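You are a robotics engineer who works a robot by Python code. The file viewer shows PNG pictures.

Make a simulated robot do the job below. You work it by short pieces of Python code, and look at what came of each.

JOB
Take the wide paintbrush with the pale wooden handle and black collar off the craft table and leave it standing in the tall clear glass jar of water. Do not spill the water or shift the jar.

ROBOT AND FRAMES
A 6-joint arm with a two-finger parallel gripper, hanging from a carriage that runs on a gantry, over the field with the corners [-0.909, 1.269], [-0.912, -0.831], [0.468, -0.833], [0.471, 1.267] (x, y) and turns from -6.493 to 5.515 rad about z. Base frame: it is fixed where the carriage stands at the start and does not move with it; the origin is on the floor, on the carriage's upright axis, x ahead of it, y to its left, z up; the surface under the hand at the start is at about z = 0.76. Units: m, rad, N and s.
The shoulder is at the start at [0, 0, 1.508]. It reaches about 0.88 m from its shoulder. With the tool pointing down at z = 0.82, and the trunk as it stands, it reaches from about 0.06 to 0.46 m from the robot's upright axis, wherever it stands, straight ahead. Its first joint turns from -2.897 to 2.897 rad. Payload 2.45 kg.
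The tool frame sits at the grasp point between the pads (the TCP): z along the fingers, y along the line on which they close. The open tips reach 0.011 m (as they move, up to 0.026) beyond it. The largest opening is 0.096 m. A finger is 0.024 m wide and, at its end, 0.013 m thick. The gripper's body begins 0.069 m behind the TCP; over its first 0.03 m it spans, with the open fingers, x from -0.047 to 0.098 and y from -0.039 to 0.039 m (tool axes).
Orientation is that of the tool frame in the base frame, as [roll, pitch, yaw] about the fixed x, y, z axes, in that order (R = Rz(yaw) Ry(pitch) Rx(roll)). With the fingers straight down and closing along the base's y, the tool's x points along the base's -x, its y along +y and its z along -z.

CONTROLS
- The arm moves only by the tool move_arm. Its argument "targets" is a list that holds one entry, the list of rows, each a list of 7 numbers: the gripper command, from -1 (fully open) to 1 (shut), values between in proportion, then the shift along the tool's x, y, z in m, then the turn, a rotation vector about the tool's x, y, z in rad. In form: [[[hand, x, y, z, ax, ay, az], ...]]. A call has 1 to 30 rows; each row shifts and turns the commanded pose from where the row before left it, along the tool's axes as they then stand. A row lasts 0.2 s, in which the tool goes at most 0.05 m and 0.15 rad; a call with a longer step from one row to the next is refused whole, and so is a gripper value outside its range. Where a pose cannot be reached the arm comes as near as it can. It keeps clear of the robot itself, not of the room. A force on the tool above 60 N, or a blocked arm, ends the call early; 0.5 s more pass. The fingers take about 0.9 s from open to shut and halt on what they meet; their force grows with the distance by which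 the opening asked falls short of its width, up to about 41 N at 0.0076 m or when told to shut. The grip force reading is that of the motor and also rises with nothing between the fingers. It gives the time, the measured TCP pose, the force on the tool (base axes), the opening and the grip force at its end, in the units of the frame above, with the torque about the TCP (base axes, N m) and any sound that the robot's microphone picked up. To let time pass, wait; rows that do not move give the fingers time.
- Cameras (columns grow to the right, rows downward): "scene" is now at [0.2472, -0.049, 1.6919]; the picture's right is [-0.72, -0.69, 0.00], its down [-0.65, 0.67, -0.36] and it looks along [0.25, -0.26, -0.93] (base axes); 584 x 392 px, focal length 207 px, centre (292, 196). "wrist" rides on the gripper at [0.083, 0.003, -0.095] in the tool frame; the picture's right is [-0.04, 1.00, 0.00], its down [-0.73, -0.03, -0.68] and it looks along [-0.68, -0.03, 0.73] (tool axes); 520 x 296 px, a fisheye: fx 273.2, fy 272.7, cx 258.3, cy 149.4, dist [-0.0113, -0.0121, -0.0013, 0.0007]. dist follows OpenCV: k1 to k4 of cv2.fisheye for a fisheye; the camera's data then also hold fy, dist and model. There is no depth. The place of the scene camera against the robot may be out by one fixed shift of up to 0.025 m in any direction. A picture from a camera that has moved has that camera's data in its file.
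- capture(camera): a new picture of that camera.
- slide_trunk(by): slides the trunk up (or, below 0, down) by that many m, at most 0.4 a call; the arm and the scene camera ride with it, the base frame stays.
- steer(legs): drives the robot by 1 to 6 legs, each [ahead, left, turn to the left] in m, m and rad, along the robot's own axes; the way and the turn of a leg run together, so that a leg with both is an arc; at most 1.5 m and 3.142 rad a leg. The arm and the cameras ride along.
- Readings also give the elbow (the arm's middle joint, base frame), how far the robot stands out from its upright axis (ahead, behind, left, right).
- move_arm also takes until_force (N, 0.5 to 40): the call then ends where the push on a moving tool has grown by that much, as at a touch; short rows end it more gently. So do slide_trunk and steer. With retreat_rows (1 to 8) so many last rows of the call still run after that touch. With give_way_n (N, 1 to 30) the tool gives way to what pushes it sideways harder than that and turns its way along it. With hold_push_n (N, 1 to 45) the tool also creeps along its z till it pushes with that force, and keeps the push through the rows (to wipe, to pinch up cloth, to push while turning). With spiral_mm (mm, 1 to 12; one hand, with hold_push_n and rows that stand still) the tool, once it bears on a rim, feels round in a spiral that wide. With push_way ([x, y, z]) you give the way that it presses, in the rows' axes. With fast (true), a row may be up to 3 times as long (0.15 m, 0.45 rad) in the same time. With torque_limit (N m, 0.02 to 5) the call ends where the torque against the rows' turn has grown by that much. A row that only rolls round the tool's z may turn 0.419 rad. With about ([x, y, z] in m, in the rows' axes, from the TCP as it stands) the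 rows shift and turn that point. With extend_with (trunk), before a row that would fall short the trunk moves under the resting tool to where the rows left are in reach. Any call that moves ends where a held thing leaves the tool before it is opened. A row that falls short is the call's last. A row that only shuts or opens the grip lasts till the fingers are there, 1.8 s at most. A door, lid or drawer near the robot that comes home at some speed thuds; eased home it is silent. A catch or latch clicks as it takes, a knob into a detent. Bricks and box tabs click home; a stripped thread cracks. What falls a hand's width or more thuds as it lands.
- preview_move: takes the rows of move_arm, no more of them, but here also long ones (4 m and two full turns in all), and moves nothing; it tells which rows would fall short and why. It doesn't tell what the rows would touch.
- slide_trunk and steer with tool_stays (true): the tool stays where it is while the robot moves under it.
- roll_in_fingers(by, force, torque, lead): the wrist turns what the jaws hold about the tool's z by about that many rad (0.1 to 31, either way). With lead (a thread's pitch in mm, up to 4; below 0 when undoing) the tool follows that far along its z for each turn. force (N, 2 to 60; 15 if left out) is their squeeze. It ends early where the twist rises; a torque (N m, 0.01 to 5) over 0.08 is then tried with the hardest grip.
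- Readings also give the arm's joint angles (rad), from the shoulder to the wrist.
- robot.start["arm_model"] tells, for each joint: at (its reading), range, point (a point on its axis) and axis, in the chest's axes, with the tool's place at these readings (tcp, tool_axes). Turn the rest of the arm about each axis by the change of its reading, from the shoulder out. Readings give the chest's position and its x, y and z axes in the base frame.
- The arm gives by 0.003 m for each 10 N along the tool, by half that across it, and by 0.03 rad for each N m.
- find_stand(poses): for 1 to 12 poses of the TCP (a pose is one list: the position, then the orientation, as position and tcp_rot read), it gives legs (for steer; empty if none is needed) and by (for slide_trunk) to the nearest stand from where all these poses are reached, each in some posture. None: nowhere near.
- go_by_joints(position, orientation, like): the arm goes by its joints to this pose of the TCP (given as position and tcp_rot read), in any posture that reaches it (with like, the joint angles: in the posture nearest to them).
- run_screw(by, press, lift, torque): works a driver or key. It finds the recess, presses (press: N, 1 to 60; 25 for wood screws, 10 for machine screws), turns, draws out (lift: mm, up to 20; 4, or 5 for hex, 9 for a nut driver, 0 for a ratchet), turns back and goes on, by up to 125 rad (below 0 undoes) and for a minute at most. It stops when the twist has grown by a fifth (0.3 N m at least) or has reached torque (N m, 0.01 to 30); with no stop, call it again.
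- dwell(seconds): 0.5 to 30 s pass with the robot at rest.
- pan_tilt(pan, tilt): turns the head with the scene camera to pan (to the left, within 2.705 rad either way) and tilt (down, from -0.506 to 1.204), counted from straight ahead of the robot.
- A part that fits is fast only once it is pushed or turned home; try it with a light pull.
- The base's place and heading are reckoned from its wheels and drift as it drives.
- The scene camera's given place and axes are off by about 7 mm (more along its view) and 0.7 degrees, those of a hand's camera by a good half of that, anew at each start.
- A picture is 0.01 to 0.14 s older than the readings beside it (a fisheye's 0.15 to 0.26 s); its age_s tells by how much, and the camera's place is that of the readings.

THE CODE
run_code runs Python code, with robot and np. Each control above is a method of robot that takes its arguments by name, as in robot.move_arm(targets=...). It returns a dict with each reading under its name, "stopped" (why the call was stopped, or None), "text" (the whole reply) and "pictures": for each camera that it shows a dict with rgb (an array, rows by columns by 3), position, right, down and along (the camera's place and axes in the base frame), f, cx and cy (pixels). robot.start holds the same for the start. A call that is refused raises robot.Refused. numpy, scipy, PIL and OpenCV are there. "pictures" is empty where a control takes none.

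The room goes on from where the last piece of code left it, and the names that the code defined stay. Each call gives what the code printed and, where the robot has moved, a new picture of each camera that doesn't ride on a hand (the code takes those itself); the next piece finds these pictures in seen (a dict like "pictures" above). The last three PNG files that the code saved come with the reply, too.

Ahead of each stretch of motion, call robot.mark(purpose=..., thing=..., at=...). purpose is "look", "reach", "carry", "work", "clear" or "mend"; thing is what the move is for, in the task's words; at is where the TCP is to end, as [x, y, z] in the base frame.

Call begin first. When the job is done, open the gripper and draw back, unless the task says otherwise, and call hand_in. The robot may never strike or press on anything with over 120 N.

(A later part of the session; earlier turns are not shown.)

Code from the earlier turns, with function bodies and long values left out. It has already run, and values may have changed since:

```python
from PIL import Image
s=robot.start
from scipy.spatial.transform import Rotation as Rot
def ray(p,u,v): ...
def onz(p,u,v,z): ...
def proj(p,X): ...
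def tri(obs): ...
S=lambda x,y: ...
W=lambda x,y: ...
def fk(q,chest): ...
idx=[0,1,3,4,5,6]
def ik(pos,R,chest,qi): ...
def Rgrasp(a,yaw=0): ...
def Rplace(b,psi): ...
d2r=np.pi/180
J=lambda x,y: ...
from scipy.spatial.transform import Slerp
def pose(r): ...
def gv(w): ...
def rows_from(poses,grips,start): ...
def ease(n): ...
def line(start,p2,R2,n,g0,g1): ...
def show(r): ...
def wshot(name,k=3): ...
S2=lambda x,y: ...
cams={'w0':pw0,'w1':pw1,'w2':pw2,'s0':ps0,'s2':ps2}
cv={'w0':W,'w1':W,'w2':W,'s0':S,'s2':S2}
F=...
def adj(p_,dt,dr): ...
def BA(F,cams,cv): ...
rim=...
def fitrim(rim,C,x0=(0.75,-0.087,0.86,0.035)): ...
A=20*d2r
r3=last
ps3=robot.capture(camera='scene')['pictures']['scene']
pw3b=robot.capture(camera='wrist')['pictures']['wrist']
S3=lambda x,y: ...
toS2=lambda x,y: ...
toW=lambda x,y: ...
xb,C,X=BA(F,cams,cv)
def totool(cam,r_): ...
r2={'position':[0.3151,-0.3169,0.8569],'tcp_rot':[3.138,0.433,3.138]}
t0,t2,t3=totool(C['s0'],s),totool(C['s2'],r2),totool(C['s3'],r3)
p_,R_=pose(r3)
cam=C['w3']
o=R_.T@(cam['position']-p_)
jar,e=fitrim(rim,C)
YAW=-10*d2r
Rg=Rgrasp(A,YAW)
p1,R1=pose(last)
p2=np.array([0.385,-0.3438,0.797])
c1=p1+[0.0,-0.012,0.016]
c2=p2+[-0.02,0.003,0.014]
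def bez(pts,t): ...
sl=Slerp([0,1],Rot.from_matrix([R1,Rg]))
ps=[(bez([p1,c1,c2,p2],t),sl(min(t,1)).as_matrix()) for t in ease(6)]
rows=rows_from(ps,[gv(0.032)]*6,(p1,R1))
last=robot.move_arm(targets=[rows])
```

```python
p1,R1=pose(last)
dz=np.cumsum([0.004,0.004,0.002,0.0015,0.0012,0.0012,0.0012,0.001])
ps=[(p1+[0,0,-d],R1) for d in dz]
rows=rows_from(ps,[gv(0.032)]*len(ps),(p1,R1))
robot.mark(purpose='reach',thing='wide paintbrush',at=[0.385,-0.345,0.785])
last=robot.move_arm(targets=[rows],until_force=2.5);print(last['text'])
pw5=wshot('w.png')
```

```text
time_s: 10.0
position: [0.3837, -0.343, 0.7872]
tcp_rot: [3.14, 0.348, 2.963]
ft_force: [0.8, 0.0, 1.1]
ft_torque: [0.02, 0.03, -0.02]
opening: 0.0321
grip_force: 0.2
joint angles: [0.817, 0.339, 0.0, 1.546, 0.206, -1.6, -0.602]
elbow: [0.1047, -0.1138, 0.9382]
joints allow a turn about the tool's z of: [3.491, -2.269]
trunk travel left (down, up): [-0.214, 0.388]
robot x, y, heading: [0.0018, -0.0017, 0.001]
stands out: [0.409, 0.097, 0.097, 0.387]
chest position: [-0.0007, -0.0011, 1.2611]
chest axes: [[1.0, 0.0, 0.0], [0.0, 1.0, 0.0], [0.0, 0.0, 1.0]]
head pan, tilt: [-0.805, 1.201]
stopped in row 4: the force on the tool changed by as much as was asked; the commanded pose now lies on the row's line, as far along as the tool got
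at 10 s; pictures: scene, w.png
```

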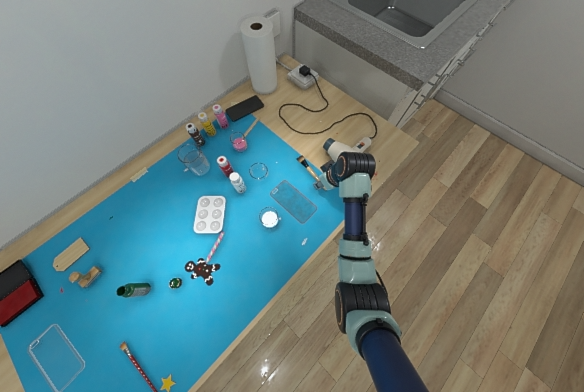

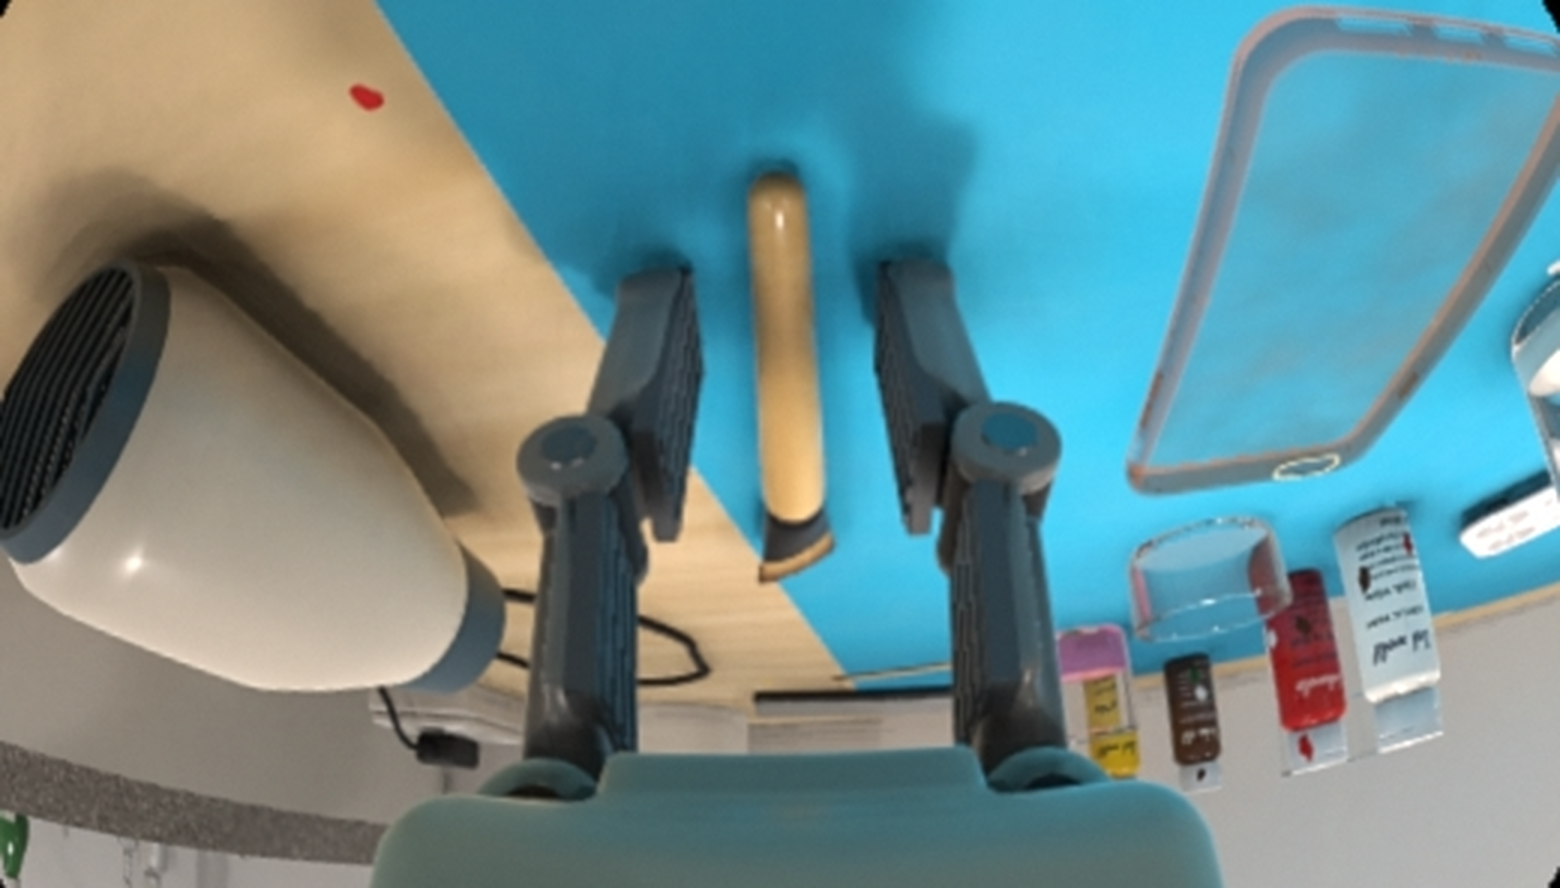

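```python
p1,R1=pose(last)
G=gv(0.004)
rows=rows_from([(p1+[0,0,0.001],R1)],[gv(0.022)],(p1,R1))+[[G,0,0,0,0,0,0]]
last=robot.move_arm(targets=[rows]);print(last['text'])
r6=last
pw6=wshot('w.png')
```

```text
time_s: 11.4
position: [0.3831, -0.3435, 0.7894]
tcp_rot: [3.141, 0.349, 2.963]
ft_force: [0.9, -0.7, -0.1]
ft_torque: [-0.01, -0.02, -0.01]
opening: 0.0111
grip_force: 32.1
joint angles: [0.819, 0.339, 0.0, 1.548, 0.206, -1.604, -0.604]
elbow: [0.1047, -0.1138, 0.9382]
joints allow a turn about the tool's z of: [3.491, -2.269]
trunk travel left (down, up): [-0.214, 0.388]
robot x, y, heading: [0.0018, -0.0017, 0.001]
stands out: [0.406, 0.097, 0.097, 0.388]
chest position: [-0.0008, -0.0011, 1.2611]
chest axes: [[1.0, 0.0, -0.0001], [0.0, 1.0, 0.0], [0.0001, 0.0, 1.0]]
head pan, tilt: [-0.805, 1.201]
at 11 s; pictures: scene, w.png
```

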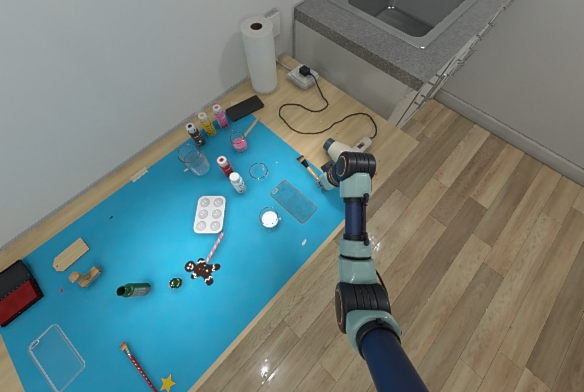

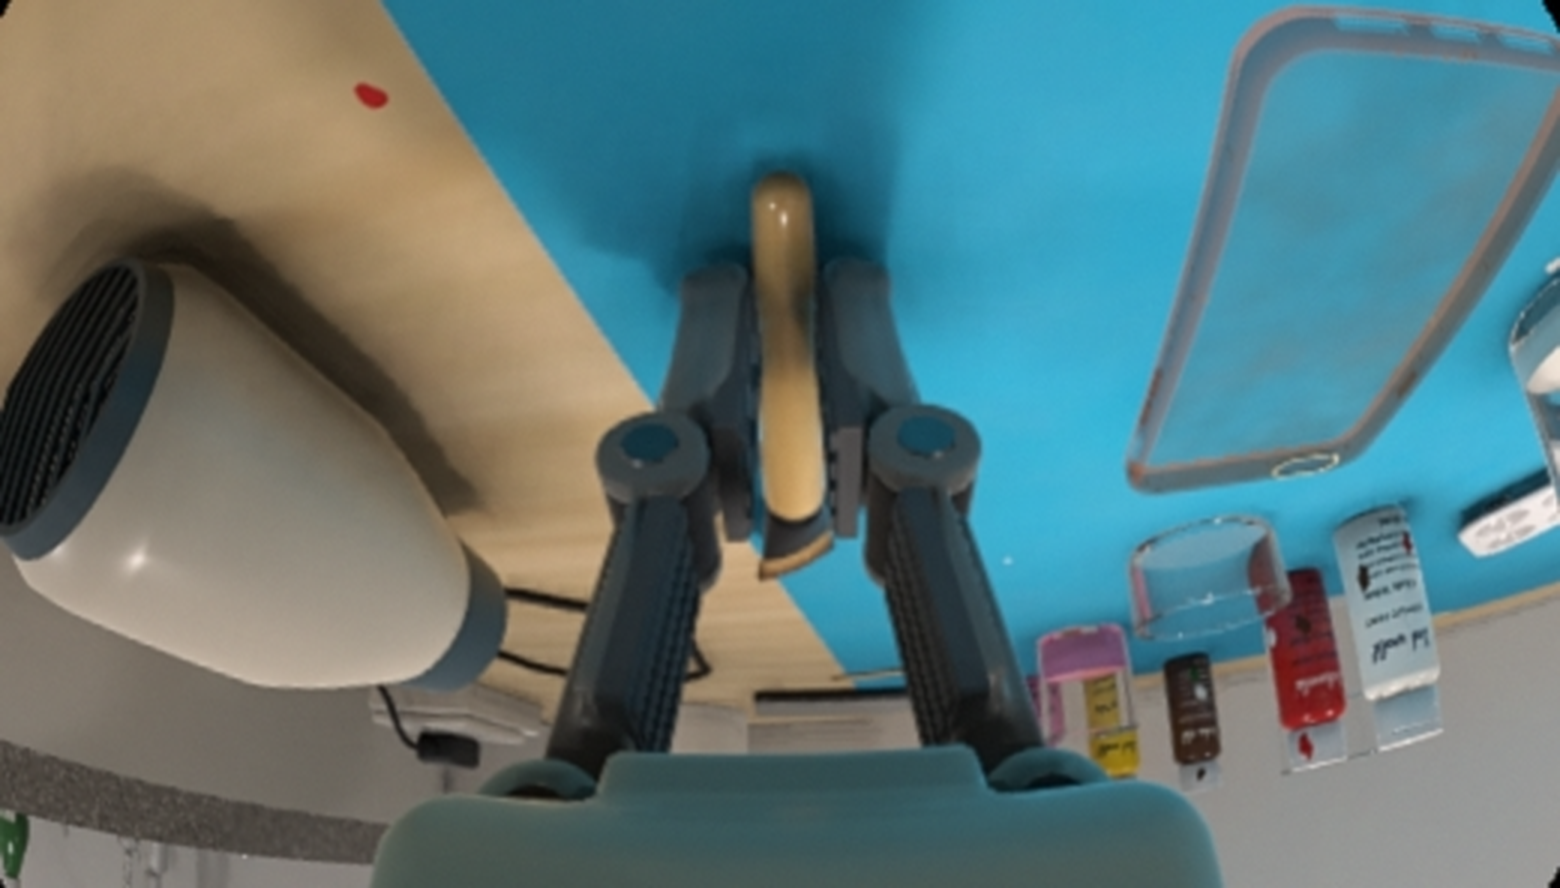

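```python
p1,R1=pose(r6);off=np.array([-0.0006,-0.0035,0.001])
tl=lambda Xw:R1.T@(Xw+off-p1)
tL,tR,tcol=tl(X['nL']),tl(X['nR']),tl(X['ncol']-[0,0,0.0078])
tip_t=(tL+tR)/2;end_t=tl(np.array([0.3605,-0.3358,0.762]))
b_t=(tip_t-end_t)/np.linalg.norm(tip_t-end_t)
print('tip',tip_t.round(4),tL.round(4),tR.round(4),'end',end_t.round(4),'dir',b_t.round(3))
JAR=np.array([0.7505,-0.0875,0.854])
BETA=35*d2r;PSI=-35*d2r
Rp=Rplace(BETA,PSI);print('brush dir',(Rp@b_t).round(3))
u=np.array([np.cos(PSI),np.sin(PSI),0])
p_pre=JAR+[0,0,0.035]-Rp@tip_t
p_fin=np.array([JAR[0],JAR[1],0.768])-0.008*u-Rp@tip_t
ch=np.array(last['chest position']);qs=np.array(last['joint angles'])
qs,_=ik(p1,R1,ch,qs)
qe,e=ik(p_pre,Rp,ch,np.array([0,1,0,0.8,-0.5,-1,-2.5]));print(p_pre.round(3),qe.round(2),e)
qf,e=ik(p_fin,Rp,ch,qe);print(p_fin.round(3),qf.round(2),e)
# dense path: orientation from the joints' own way, position on a curve
N=400;ts=np.linspace(0,1,N+1)
def sm(x): x=np.clip(x,0,1);return x*x*(3-2*x)
ctrl=[p1,p1+[0,0,0.20],np.array([0.50,-0.26,1.07]),p_pre+[-0.07,-0.04,0.03],p_pre]
def w_of(t):
    x=np.clip((t-0.02)/0.98,0,1);k=0.12
    return (np.where(x<k,x*x/(2*k),x-k/2))/(1-k/2)
Ps=np.array([bez(ctrl,t) for t in ts]);Rs=Rot.from_matrix([fk(qs+(qe-qs)*w_of(t),ch)[1] for t in ts])
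cost=np.maximum(np.linalg.norm(np.diff(Ps,axis=0),axis=1)/0.045,(Rs[:-1].inv()*Rs[1:]).magnitude()/0.145)
cum=np.r_[0,np.cumsum(cost)];print('rows needed',cum[-1])
v=np.ones(30);v[:3]=[0.2,0.5,0.8];v[-4:]=[0.85,0.62,0.38,0.14]
n=30
while v.sum()-1>=cum[-1]: v=np.delete(v,10)
tt=np.interp(np.cumsum(v)/v.sum()*cum[-1],cum,ts);sl=Slerp(ts,Rs)
path=[(bez(ctrl,t),sl(min(t,1)).as_matrix()) for t in tt]
rows=rows_from(path,[G]*len(path),(p1,R1));Rw=np.array(rows)
print(len(rows),np.linalg.norm(Rw[:,1:4],axis=1).max(),np.linalg.norm(Rw[:,4:],axis=1).max())
body=np.array([[x,y,z] for x in(-0.047,0.098) for y in(-0.05,0.05) for z in(-0.069,-0.1)])
q=qs
for p_,R_ in path:
    q,e=ik(p_,R_,ch,q);B=p_+body@R_.T
    print(p_.round(3),'tip',(p_+R_@tip_t).round(3),'body z',B[:,2].min().round(3),'ymin',B[:,1].min().round(3),q[idx].round(2),round(e,4),'elb',fk(q,ch)[2][3].round(2))
print(robot.preview_move(targets=[rows])['text'])
```

```text
tip [-0.1209  0.0012  0.0668] [-0.1196 -0.0106  0.059 ] [-0.1222  0.0131  0.0746] end [0.0312 0.     0.0167] dir [-0.95   0.008  0.312]
brush dir [-0.241  0.159 -0.957]
[ 0.763 -0.095  1.026] [-0.02  0.98  0.    0.9  -0.57 -1.1  -2.46] 1.1828062568404133e-14
[ 0.757 -0.09   0.905] [-0.02  0.94  0.    0.6  -0.73 -0.82 -2.2 ] 7.887542411003507e-14
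rows needed 20.481347527314096
24 0.037899500576260674 0.1449382745315765
[ 0.383 -0.343  0.798] tip [ 0.518 -0.366  0.777] body z 0.83 ymin -0.396 [ 0.82  0.34  1.57  0.21 -1.63 -0.6 ] 0.0 elb [ 0.1  -0.11  0.94]
[ 0.384 -0.343  0.821] tip [ 0.519 -0.365  0.799] body z 0.852 ymin -0.395 [ 0.81  0.36  1.62  0.2  -1.69 -0.59] 0.0 elb [ 0.11 -0.12  0.94]
[ 0.389 -0.339  0.856] tip [ 0.524 -0.356  0.835] body z 0.886 ymin -0.389 [ 0.8   0.39  1.69  0.19 -1.78 -0.61] 0.0 elb [ 0.12 -0.12  0.95]
[ 0.398 -0.333  0.893] tip [ 0.534 -0.335  0.869] body z 0.92 ymin -0.378 [ 0.76  0.43  1.76  0.16 -1.86 -0.7 ] 0.0 elb [ 0.13 -0.12  0.95]
[ 0.409 -0.325  0.92 ] tip [ 0.544 -0.313  0.894] body z 0.946 ymin -0.381 [ 0.72  0.46  1.81  0.11 -1.92 -0.8 ] 0.0 elb [ 0.14 -0.13  0.96]
[ 0.422 -0.316  0.944] tip [ 0.555 -0.29   0.914] body z 0.969 ymin -0.38 [ 0.67  0.5   1.83  0.07 -1.95 -0.91] 0.0 elb [ 0.16 -0.13  0.97]
[ 0.438 -0.305  0.966] tip [ 0.566 -0.266  0.93 ] body z 0.991 ymin -0.377 [ 0.61  0.53  1.85  0.02 -1.98 -1.02] 0.0 elb [ 0.17 -0.12  0.97]
[ 0.456 -0.293  0.984] tip [ 0.578 -0.242  0.942] body z 1.012 ymin -0.37 [ 0.56  0.57  1.85 -0.03 -1.99 -1.13] 0.0 elb [ 0.19 -0.12  0.98]
[ 0.476 -0.279  1.   ] tip [ 0.59  -0.218  0.951] body z 1.031 ymin -0.36 [ 0.5   0.6   1.83 -0.08 -1.98 -1.24] 0.0 elb [ 0.2  -0.11  0.99]
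[ 0.498 -0.265  1.013] tip [ 0.602 -0.195  0.956] body z 1.048 ymin -0.347 [ 0.44  0.64  1.81 -0.13 -1.97 -1.35] 0.0 elb [ 0.22 -0.1   1.  ]
[ 0.521 -0.25   1.023] tip [ 0.615 -0.173  0.958] body z 1.056 ymin -0.331 [ 0.38  0.67  1.77 -0.18 -1.94 -1.45] 0.0 elb [ 0.23 -0.09  1.01]
[ 0.544 -0.234  1.032] tip [ 0.628 -0.152  0.957] body z 1.058 ymin -0.312 [ 0.32  0.7   1.72 -0.23 -1.9  -1.56] 0.0 elb [ 0.24 -0.08  1.01]
[ 0.569 -0.218  1.038] tip [ 0.641 -0.134  0.955] body z 1.059 ymin -0.29 [ 0.27  0.73  1.67 -0.27 -1.85 -1.66] 0.0 elb [ 0.25 -0.07  1.02]
[ 0.594 -0.201  1.042] tip [ 0.654 -0.118  0.95 ] body z 1.058 ymin -0.267 [ 0.22  0.76  1.6  -0.31 -1.79 -1.76] 0.0 elb [ 0.26 -0.06  1.03]
[ 0.619 -0.185  1.045] tip [ 0.667 -0.104  0.944] body z 1.056 ymin -0.248 [ 0.17  0.79  1.53 -0.35 -1.72 -1.85] 0.0 elb [ 0.27 -0.05  1.04]
[ 0.643 -0.169  1.046] tip [ 0.68  -0.093  0.937] body z 1.053 ymin -0.235 [ 0.13  0.82  1.44 -0.38 -1.64 -1.94] 0.0 elb [ 0.28 -0.04  1.05]
[ 0.667 -0.154  1.045] tip [ 0.693 -0.084  0.929] body z 1.05 ymin -0.22 [ 0.09  0.85  1.35 -0.41 -1.56 -2.03] 0.0 elb [ 0.29 -0.03  1.06]
[ 0.69  -0.139  1.043] tip [ 0.705 -0.079  0.92 ] body z 1.045 ymin -0.205 [ 0.06  0.88  1.26 -0.44 -1.47 -2.12] 0.0 elb [ 0.3  -0.02  1.06]
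[ 0.712 -0.126  1.04 ] tip [ 0.718 -0.077  0.911] body z 1.041 ymin -0.188 [ 0.04  0.91  1.17 -0.47 -1.38 -2.21] 0.0 elb [ 0.3  -0.01  1.07]
[ 0.731 -0.114  1.036] tip [ 0.73  -0.077  0.903] body z 1.036 ymin -0.171 [ 0.01  0.94  1.07 -0.51 -1.29 -2.29] 0.0 elb [ 0.31 -0.01  1.08]
[ 0.746 -0.105  1.032] tip [ 0.739 -0.08   0.897] body z 1.032 ymin -0.156 [-0.    0.96  0.99 -0.53 -1.2  -2.36] 0.0 elb [ 0.31 -0.    1.09]
[ 0.756 -0.099  1.029] tip [ 0.745 -0.084  0.892] body z 1.03 ymin -0.145 [-0.01  0.97  0.94 -0.55 -1.15 -2.42] 0.0 elb [0.31 0.   1.09]
[ 0.761 -0.096  1.027] tip [ 0.749 -0.086  0.89 ] body z 1.028 ymin -0.138 [-0.02  0.98  0.91 -0.57 -1.11 -2.45] 0.0 elb [0.31 0.   1.09]
[ 0.763 -0.095  1.026] tip [ 0.751 -0.088  0.889] body z 1.027 ymin -0.136 [-0.02  0.98  0.9  -0.57 -1.1  -2.46] 0.0 elb [0.31 0.   1.1 ]
every row is in reach
at 11 s; pictures: scene
```

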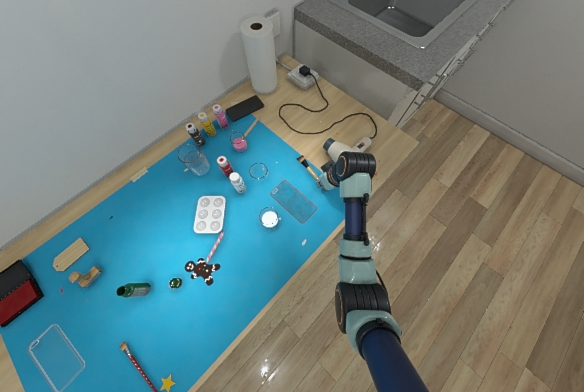

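```python
ctrl=[p1,p1+[0,0,0.17],np.array([0.52,-0.25,1.04]),p_pre+[-0.07,-0.04,0.03],p_pre]
Ps=np.array([bez(ctrl,t) for t in ts])
cost=np.maximum(np.linalg.norm(np.diff(Ps,axis=0),axis=1)/0.045,(Rs[:-1].inv()*Rs[1:]).magnitude()/0.14)
cum=np.r_[0,np.cumsum(cost)]
v=np.ones(30);v[:3]=[0.2,0.5,0.8];v[-4:]=[0.85,0.62,0.38,0.14]
while v.sum()-1>=cum[-1]: v=np.delete(v,10)
tt=np.interp(np.cumsum(v)/v.sum()*cum[-1],cum,ts)
path=[(bez(ctrl,t),sl(min(t,1)).as_matrix()) for t in tt]
rows=rows_from(path,[G]*len(path),(p1,R1))
q=qs;j6=[];tz=[]
for p_,R_ in path:
    q,e=ik(p_,R_,ch,q);j6.append(q[5]);t_=p_+R_@tip_t
    if t_[0]>0.555: tz.append(t_[2])
pv=robot.preview_move(targets=[rows])['text'];print(len(rows),min(j6),np.round(tz,3),pv)
assert pv.startswith('every row') and min(tz)>0.885
robot.mark(purpose='carry',thing='wide paintbrush',at=[float(x) for x in p_fin.round(3)])
last=robot.move_arm(targets=[rows]);print(last['text'])
r7=last
pw7=wshot('w.png')
ps7=robot.capture(camera='scene')['pictures']['scene']
Image.fromarray(ps7['rgb']).crop((120,80,280,240)).resize((1120,1120),Image.LANCZOS).save('a.png')
```

```text
25 -1.9269990852951033 [0.895 0.909 0.92  0.929 0.934 0.938 0.94  0.939 0.938 0.935 0.93  0.925
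 0.92  0.914 0.907 0.901 0.896 0.892 0.89  0.889] every row is in reach
time_s: 16.9
position: [0.763, -0.0927, 1.0264]
tcp_rot: [3.141, -0.962, -0.615]
ft_force: [0.2, 0.6, -0.8]
ft_torque: [0.01, -0.03, 0.0]
opening: 0.0111
grip_force: 31.4
joint angles: [-0.017, 0.981, 0.0, 0.906, -0.574, -1.101, -2.461]
elbow: [0.3142, 0.0059, 1.0901]
joints allow a turn about the tool's z of: [5.411, -0.524]
trunk travel left (down, up): [-0.214, 0.388]
robot x, y, heading: [0.0018, -0.0017, 0.001]
stands out: [0.796, 0.094, 0.094, 0.127]
chest position: [-0.0007, -0.0011, 1.2611]
chest axes: [[1.0, 0.0, -0.0001], [0.0, 1.0, 0.0], [0.0001, 0.0, 1.0]]
head pan, tilt: [-0.805, 1.201]
at 17 s; pictures: scene, w.png, a.png
```

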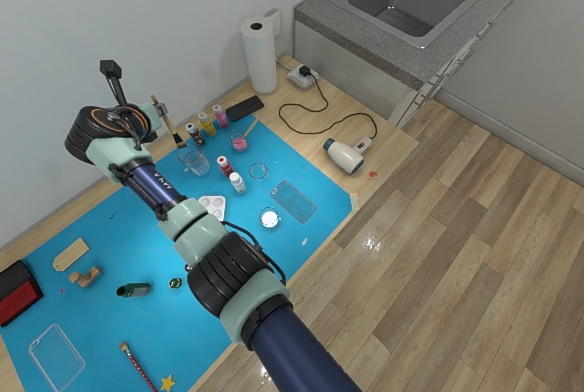

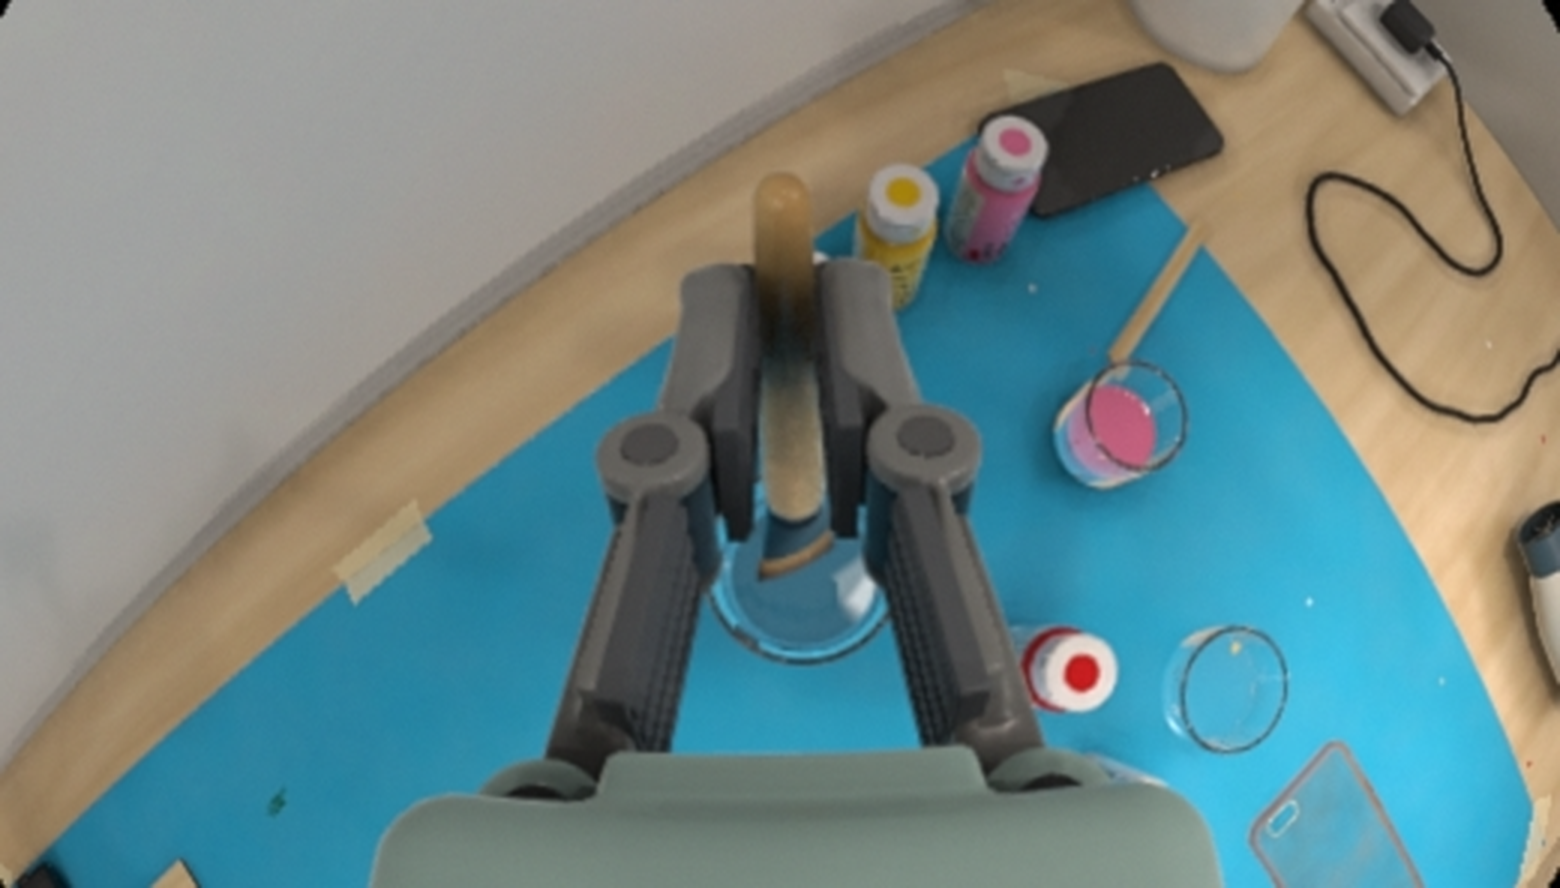

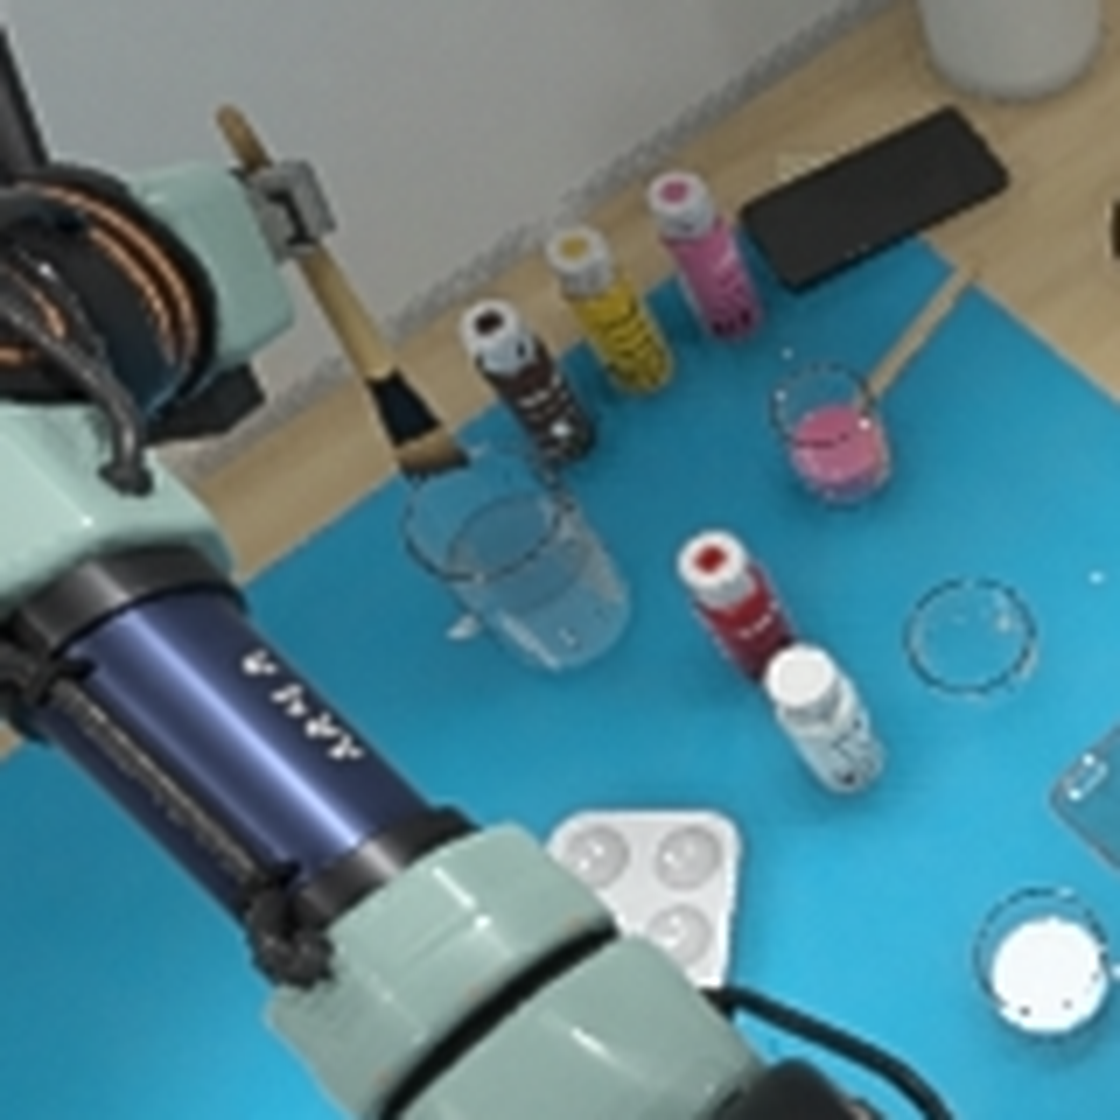

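```python
cams['w7']=pw7;cv['w7']=W
S7=lambda x,y:(120+x/7-.5,80+y/7-.5)
cams['s7']=ps7;cv['s7']=S7
for n,uv in dict(A=(1441,681),B=(1309,602),C=(1489,344),red=(1543,439),dark=(277,802),pink=(1014,142),yel=(903,192),redcap=(1081,673),hole=(1283,819),stR=(1116,360)).items(): F[n][1]['w7']=uv
for n,uv in dict(B=(1096,577),pink=(674,190),yel=(573,246),brn=(489,321),redcap=(710,558),whcap=(797,677),hole=(1085,778)).items(): F[n][1]['s7']=uv
F['D']=(1,dict(w7=(1032,288),s7=(787,353),s2=(435,243)))
F['hL']=(0,dict(w7=(759,580),s7=(405,480)))
F['hR']=(0,dict(w7=(834,541),s7=(470,462)))
F['hE']=(0,dict(w7=(781,195),s7=(226,113)))
xb,C,X=BA(F,cams,cv)
rim['w7']=[W(*uv) for uv in[(712,598),(730,630),(765,652),(805,661),(845,652),(875,630),(888,612)]]
jar,e=fitrim(rim,C);print('rim',jar.round(4),e)
p7,R7=pose(r7);print('predicted tip',(p7+R7@tL).round(4),(p7+R7@tR).round(4),(p7+R7@end_t).round(4))
print('measured',X['hL'].round(4),X['hR'].round(4),X['hE'].round(4))
```

```text
wrist [-0.0012  0.0015 -0.0014 -0.0104 -0.0006  0.0004] scene [ 0.0024  0.0035  0.0176  0.0011 -0.0035 -0.0015] table 0.7576 +- 0.0023 cost 27.458741365192502
A [ 0.4521 -0.3511  0.7574] [0.0018 0.0012 0.0023] {'w0': (0.2, 0.2), 'w2': (-0.0, -0.1), 'w7': (0.3, -0.0)}
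B [ 0.5663 -0.2957  0.7575] [0.0017 0.001  0.0023] {'w0': (0.1, 0.1), 'w1': (-0.0, 0.2), 's2': (0.2, 0.1), 'w3': (0.0, 0.0), 's3': (0.1, 0.1), 'w7': (-0.1, -0.0), 's7': (0.2, 0.0)}
C [ 0.5744 -0.5507  0.7575] [0.002  0.0018 0.0024] {'w0': (-0.1, -0.1), 'w1': (0.0, 0.3), 's2': (0.0, 0.3), 's0': (0.2, -0.1), 's3': (-0.0, 0.2), 'w7': (-0.0, -0.0)}
red [ 0.4902 -0.5517  0.7576] [0.0019 0.0018 0.0024] {'w0': (0.1, -0.0), 'w1': (-0.2, -0.1), 's2': (-0.0, 0.0), 's0': (-0.1, -0.0), 's3': (-0.1, -0.0), 'w7': (0.0, -0.1)}
red2 [ 0.3279 -0.3921  0.7577] [0.002  0.0016 0.0024] {'w2': (-0.0, 0.4), 's0': (-0.1, 0.1), 'w3': (0.0, -0.3)}
scuff [ 0.2955 -0.1533  0.7573] [0.0019 0.0015 0.0023] {'w2': (0.2, -0.1), 's2': (0.0, -0.3), 's0': (-0.0, -0.4), 's3': (-0.0, -0.3)}
gs [ 0.4051 -0.1529  0.7577] [0.0018 0.0012 0.0023] {'w0': (0.2, -0.1), 'w2': (0.1, -0.2), 's2': (-0.0, 0.1), 's0': (-0.1, 0.2), 'w3': (-0.3, 0.2), 's3': (-0.0, 0.1)}
dark [0.8148 0.2336 0.7578] [0.0027 0.0024 0.0024] {'w0': (-0.8, 0.1), 'w1': (0.1, -0.1), 'w2': (0.3, -0.3), 'w7': (-0.0, -0.0)}
brL [ 0.4704 -0.3301  0.7674] [0.002  0.0012 0.0024] {'w0': (-0.1, -0.2), 'w2': (0.1, 0.0), 's2': (-0.3, -0.2)}
brR [ 0.4767 -0.3023  0.7686] [0.0019 0.0011 0.0024] {'w0': (0.2, -0.1), 'w2': (-0.2, 0.0), 's2': (-0.3, 0.0)}
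stL [ 0.7648 -0.3865  0.7588] [0.0027 0.0016 0.0027] {'w0': (1.7, 0.3), 'w1': (0.1, -0.1), 'w2': (-1.2, -0.3), 's2': (0.3, -0.5), 's0': (0.4, -0.0), 'w3': (0.9, -0.1), 's3': (0.3, -0.6)}
stR [ 0.7404 -0.2833  0.76  ] [0.0021 0.0012 0.0024] {'w0': (-0.4, -0.1), 'w1': (-0.1, -0.0), 'w2': (-0.3, 0.2), 'w3': (0.1, 0.3), 'w7': (-0.4, 0.4)}
straw [0.5027 0.0077 0.7642] [0.0019 0.0014 0.0025] {'w0': (-0.3, -0.1), 'w1': (-0.3, 0.1), 'w2': (-0.0, 0.2), 's2': (-0.0, 0.4), 's0': (-0.0, 0.3), 's3': (-0.0, 0.4)}
pink [ 0.8394 -0.2691  0.852 ] [0.0022 0.0013 0.0023] {'w0': (0.1, 0.2), 'w1': (-0.0, -0.3), 's2': (-0.0, 0.1), 's0': (-0.0, -0.0), 's3': (-0.1, 0.1), 'w7': (0.1, -0.2), 's7': (-0.0, 0.1)}
yel [ 0.8474 -0.2113  0.852 ] [0.0023 0.0013 0.0024] {'w0': (-0.1, 0.1), 's2': (0.0, 0.1), 's0': (-0.0, -0.2), 's3': (-0.0, 0.0), 'w7': (-0.0, 0.0), 's7': (-0.0, 0.1)}
brn [ 0.8366 -0.154   0.855 ] [0.003  0.0013 0.0029] {'w0': (0.0, -0.0), 's2': (0.1, 0.0), 's0': (-0.0, -0.0), 's3': (-0.0, -0.0), 's7': (-0.0, -0.0)}
redcap [ 0.6551 -0.1449  0.8532] [0.0018 0.0009 0.0023] {'w1': (0.1, -0.0), 's2': (-0.1, 0.1), 's0': (0.0, 0.1), 's3': (-0.1, 0.1), 'w7': (0.1, -0.1), 's7': (-0.0, 0.1)}
whcap [ 0.5822 -0.1338  0.8494] [0.0022 0.001  0.0027] {'w1': (0.1, -0.0), 's2': (0.1, -0.1), 's0': (-0.2, -0.1), 's3': (0.1, -0.1), 's7': (-0.1, 0.1)}
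hole [ 0.4851 -0.2084  0.7676] [0.0017 0.001  0.0023] {'w0': (-0.0, 0.0), 'w2': (0.3, 0.1), 's2': (-0.0, -0.1), 's0': (0.3, 0.3), 'w3': (-0.3, -0.0), 's3': (-0.1, -0.1), 'w7': (-0.1, 0.1), 's7': (-0.1, -0.1)}
end [ 0.3124 -0.3113  0.7617] [0.0022 0.0013 0.003 ] {'w2': (-0.1, 0.1), 's2': (0.0, 0.3), 's0': (-0.2, 0.2)}
collar [ 0.4202 -0.3147  0.7735] [0.0018 0.0012 0.0024] {'w0': (0.0, -0.0), 'w2': (0.1, -0.1), 's2': (0.3, -0.5), 's0': (-0.1, -0.3)}
nL [ 0.5122 -0.3761  0.7741] [0.0027 0.0014 0.0025] {'w3': (-0.0, 0.0), 's3': (-0.0, 0.0)}
nR [ 0.5242 -0.3541  0.7603] [0.0028 0.0013 0.0025] {'w3': (-0.0, 0.0), 's3': (-0.1, 0.1)}
ncol [ 0.4665 -0.355   0.774 ] [0.0028 0.0013 0.0025] {'w3': (0.1, -0.0), 's3': (0.2, -0.2)}
D [ 0.798  -0.2746  0.7574] [0.0022 0.0014 0.0024] {'w7': (0.2, 0.0), 's7': (-0.3, -0.0), 's2': (-0.3, -0.1)}
hL [ 0.7534 -0.0717  0.8926] [0.002  0.0011 0.0032] {'w7': (-0.0, 0.0), 's7': (0.1, -0.1)}
hR [ 0.7497 -0.0986  0.8831] [0.002  0.0011 0.0036] {'w7': (-0.1, 0.1), 's7': (0.3, -0.3)}
hE [ 0.7868 -0.1104  1.0408] [0.0025 0.0014 0.003 ] {'w7': (0.0, -0.0), 's7': (-0.0, 0.0)}
rim [ 0.7513 -0.0871  0.8531  0.0352] 0.22204849074974714
predicted tip [ 0.7528 -0.0725  0.8946] [ 0.7483 -0.0984  0.8835] [ 0.7888 -0.1109  1.0424]
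measured [ 0.7534 -0.0717  0.8926] [ 0.7497 -0.0986  0.8831] [ 0.7868 -0.1104  1.0408]
at 17 s; pictures: none, as the robot has not moved
```

```python
p1,R1=pose(last)
tipc=(X['hL']+X['hR'])/2
dxy=np.r_[(jar[:2]-0.005*u[:2])-tipc[:2],0];print(dxy)
rows=line((p1,R1),p1+dxy+[0,0,-0.102],R1,8,G,G)
pv=robot.preview_move(targets=[rows+rows_from([(p1+[0,0,-0.02],R1)],[G],(p1,R1))])['text'];print(pv)
assert pv.startswith('every row')
robot.mark(purpose='carry',thing='wide paintbrush',at=[float(x) for x in (p1+dxy+[0,0,-0.118]).round(3)])
last=robot.move_arm(targets=[rows]);show(last)
pw8=wshot('b.png')
if last['stopped'] is None and np.linalg.norm(last['ft_force'])<2.5:
    p1,R1=pose(last)
    dz=np.cumsum([0.004,0.003,0.003,0.002,0.002,0.0015,0.0015,0.0015,0.0015])
    rows=rows_from([(p1+[0,0,-d],R1) for d in dz],[G]*len(dz),(p1,R1))
    last=robot.move_arm(targets=[rows],until_force=1.5);print(last['text'])
r9=last
pw9=wshot('w.png')
ps9=robot.capture(camera='scene')['pictures']['scene']
Image.fromarray(ps9['rgb']).crop((140,100,240,200)).resize((1000,1000),Image.LANCZOS).save('a.png')
```

```text
[-0.00441728  0.00089224  0.        ]
every row is in reach
{'stopped': None, 'time_s': 19.0, 'position': [0.7586, -0.0936, 0.9235], 'tcp_rot': [3.141, -0.961, -0.607], 'ft_force': [0.6, 0.3, -0.5], 'opening': 0.0111, 'grip_force': 31.6, 'joint angles': [-0.017, 0.922, 0.0, 0.684, -0.677, -0.869, -2.272], 'chest position': [-0.0007, -0.0011, 1.2611]}
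time_s: 21.2
position: [0.7587, -0.0936, 0.9071]
tcp_rot: [3.142, -0.962, -0.607]
ft_force: [-0.5, -0.1, 0.3]
ft_torque: [-0.03, 0.03, 0.01]
opening: 0.0111
grip_force: 31.8
joint angles: [-0.017, 0.937, 0.0, 0.602, -0.716, -0.819, -2.215]
elbow: [0.3075, 0.0038, 1.0784]
joints allow a turn about the tool's z of: [5.236, -0.698]
trunk travel left (down, up): [-0.214, 0.388]
robot x, y, heading: [0.0018, -0.0017, 0.001]
stands out: [0.792, 0.094, 0.094, 0.127]
chest position: [-0.0007, -0.0011, 1.2611]
chest axes: [[1.0, 0.0, 0.0], [0.0, 1.0, 0.0], [0.0, 0.0, 1.0]]
head pan, tilt: [-0.805, 1.201]
stopped in row 9: the force on the tool changed by as much as was asked; the commanded pose now lies on the row's line, as far along as the tool got
at 21 s; pictures: scene, b.png, w.png, a.png
```

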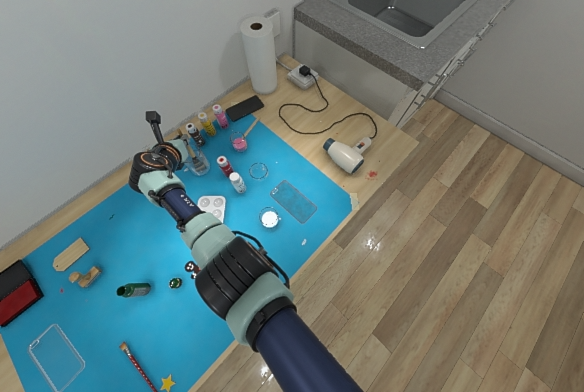

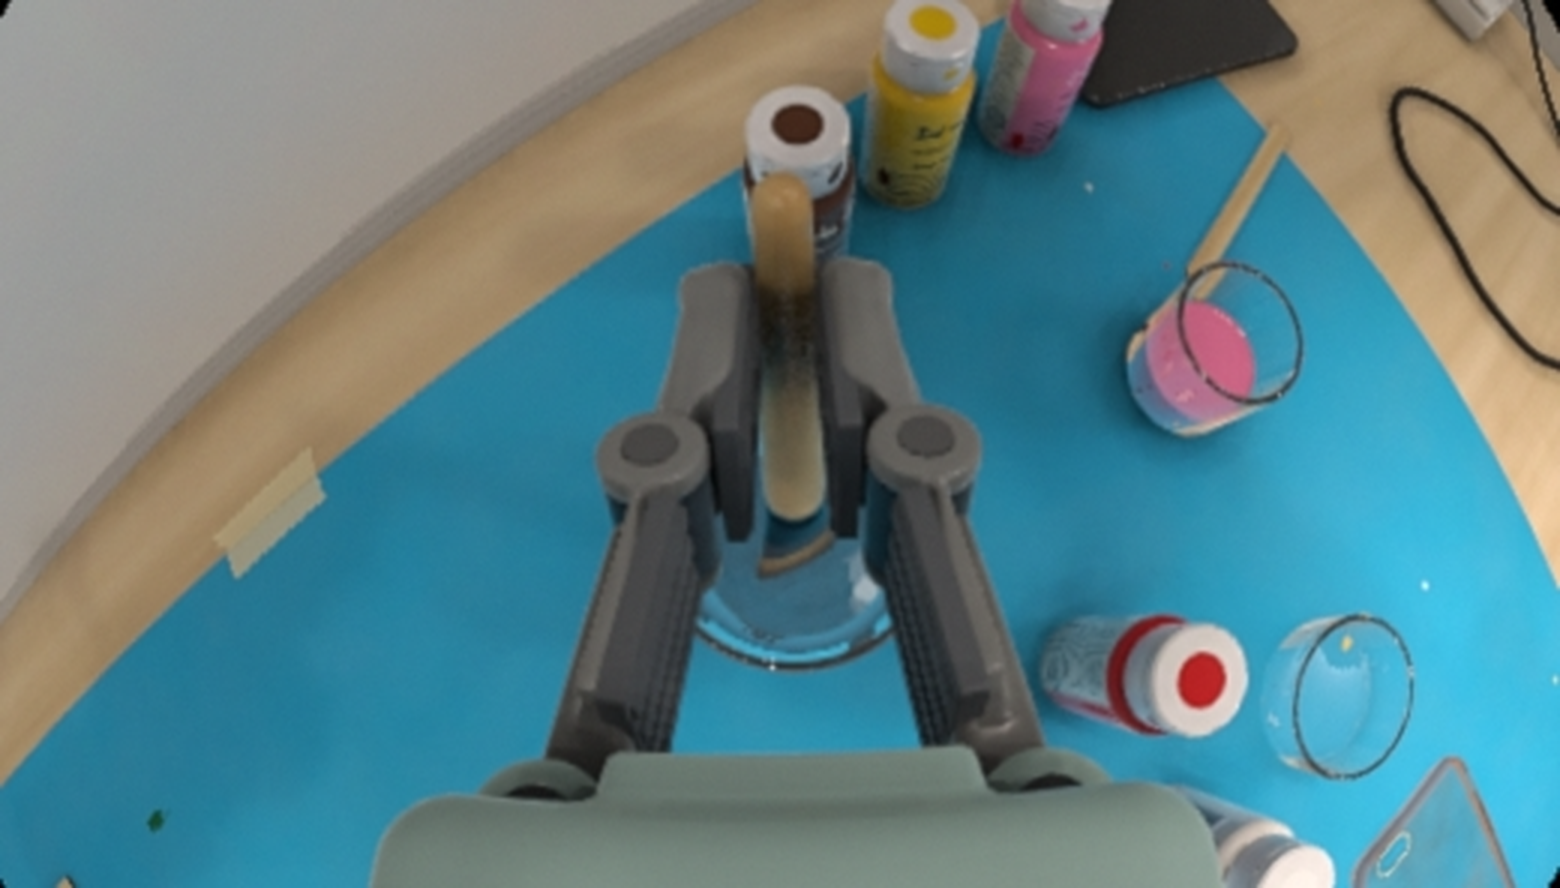

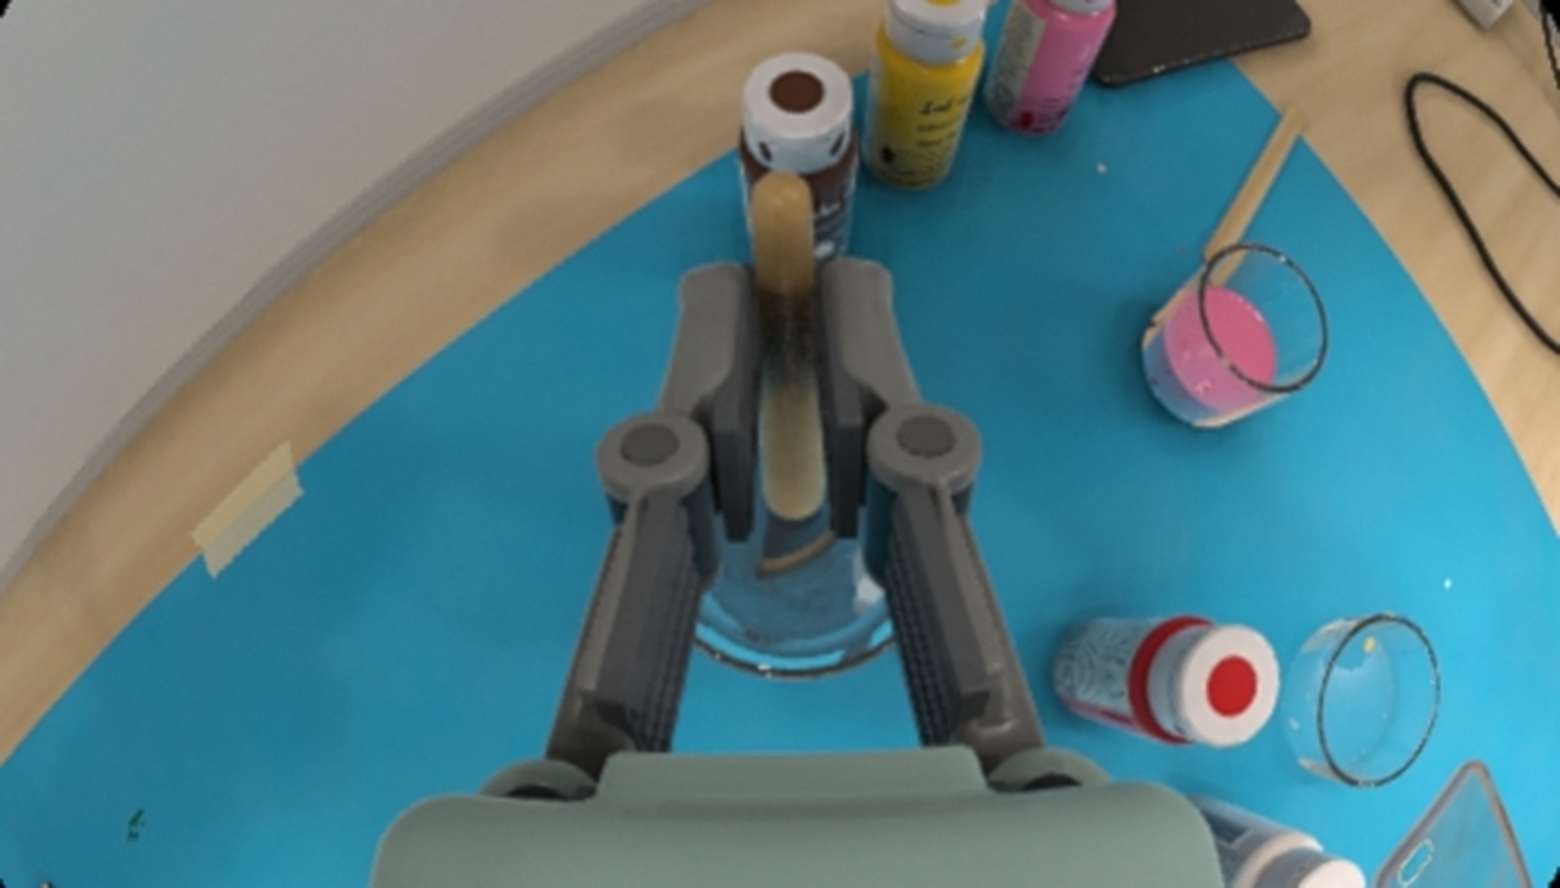

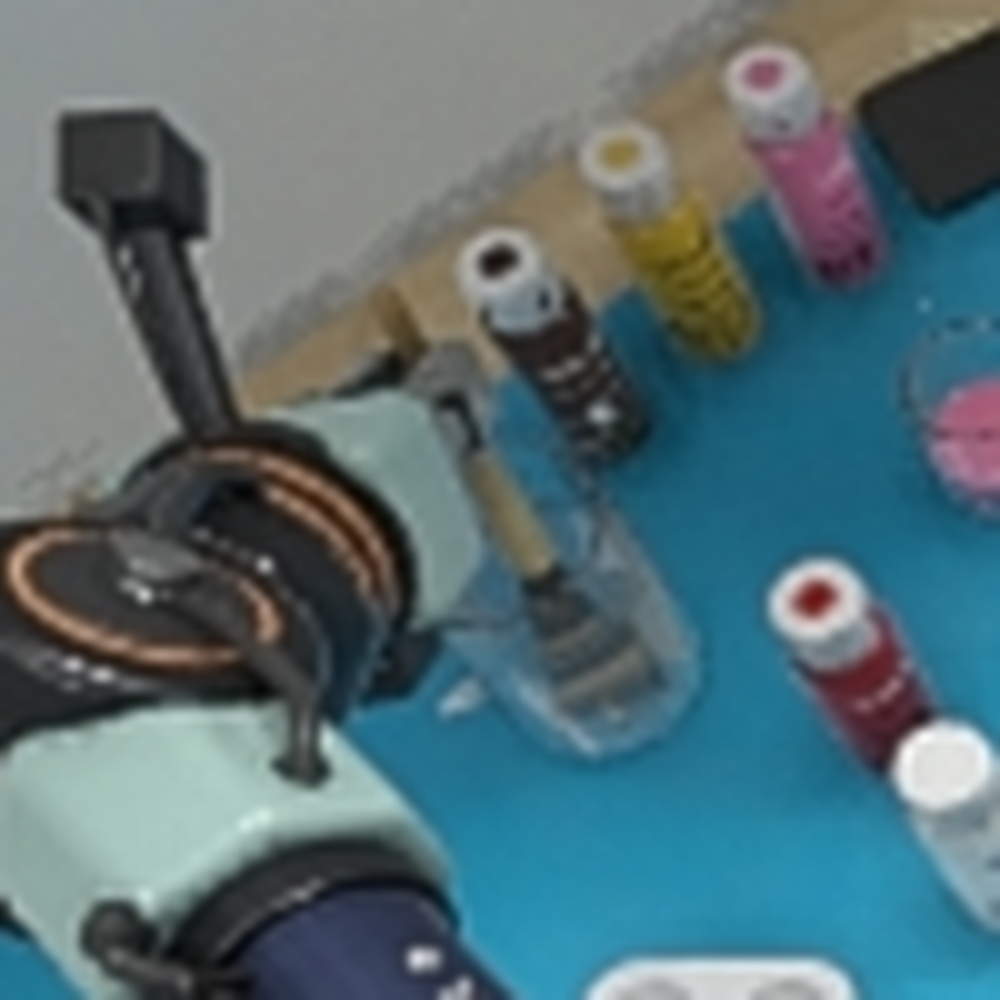

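```python
p1,R1=pose(last)
pe=p1-0.14*R1[:,2]+[0,0,0.015]
op=[[gv(w),0,0,0,0,0,0] for w in(0.018,0.04,0.062)]
back=line((p1,R1),pe,R1,7,-1,-1)
back[0][0]=gv(0.082)
rows=op+back
pv=robot.preview_move(targets=[rows])['text'];print(pv)
assert pv.startswith('every row')
robot.mark(purpose='clear',thing='wide paintbrush',at=[float(x) for x in pe.round(3)])
last=robot.move_arm(targets=[rows]);print(last['text'])
pw10=wshot('w.png')
ps10=robot.capture(camera='scene')['pictures']['scene']
Image.fromarray(ps10['rgb']).crop((140,100,240,200)).resize((1000,1000),Image.LANCZOS).save('a.png')
```

```text
every row is in reach
time_s: 24.3
position: [0.6651, -0.0264, 1.003]
tcp_rot: [-3.14, -0.963, -0.606]
ft_force: [-0.7, -0.4, -0.9]
ft_torque: [-0.02, -0.01, 0.0]
opening: 0.0961
grip_force: 0.1
joint angles: [-0.147, 0.649, 0.0, 1.477, -0.609, -1.363, -2.506]
elbow: [0.2403, 0.0376, 1.0005]
joints allow a turn about the tool's z of: [5.411, -0.349]
trunk travel left (down, up): [-0.214, 0.388]
robot x, y, heading: [0.0018, -0.0017, 0.001]
stands out: [0.712, 0.094, 0.134, 0.127]
chest position: [-0.0007, -0.0011, 1.2611]
chest axes: [[1.0, 0.0, 0.0], [0.0, 1.0, 0.0], [0.0, 0.0, 1.0]]
head pan, tilt: [-0.805, 1.201]
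at 24 s; pictures: scene, w.png, a.png
```

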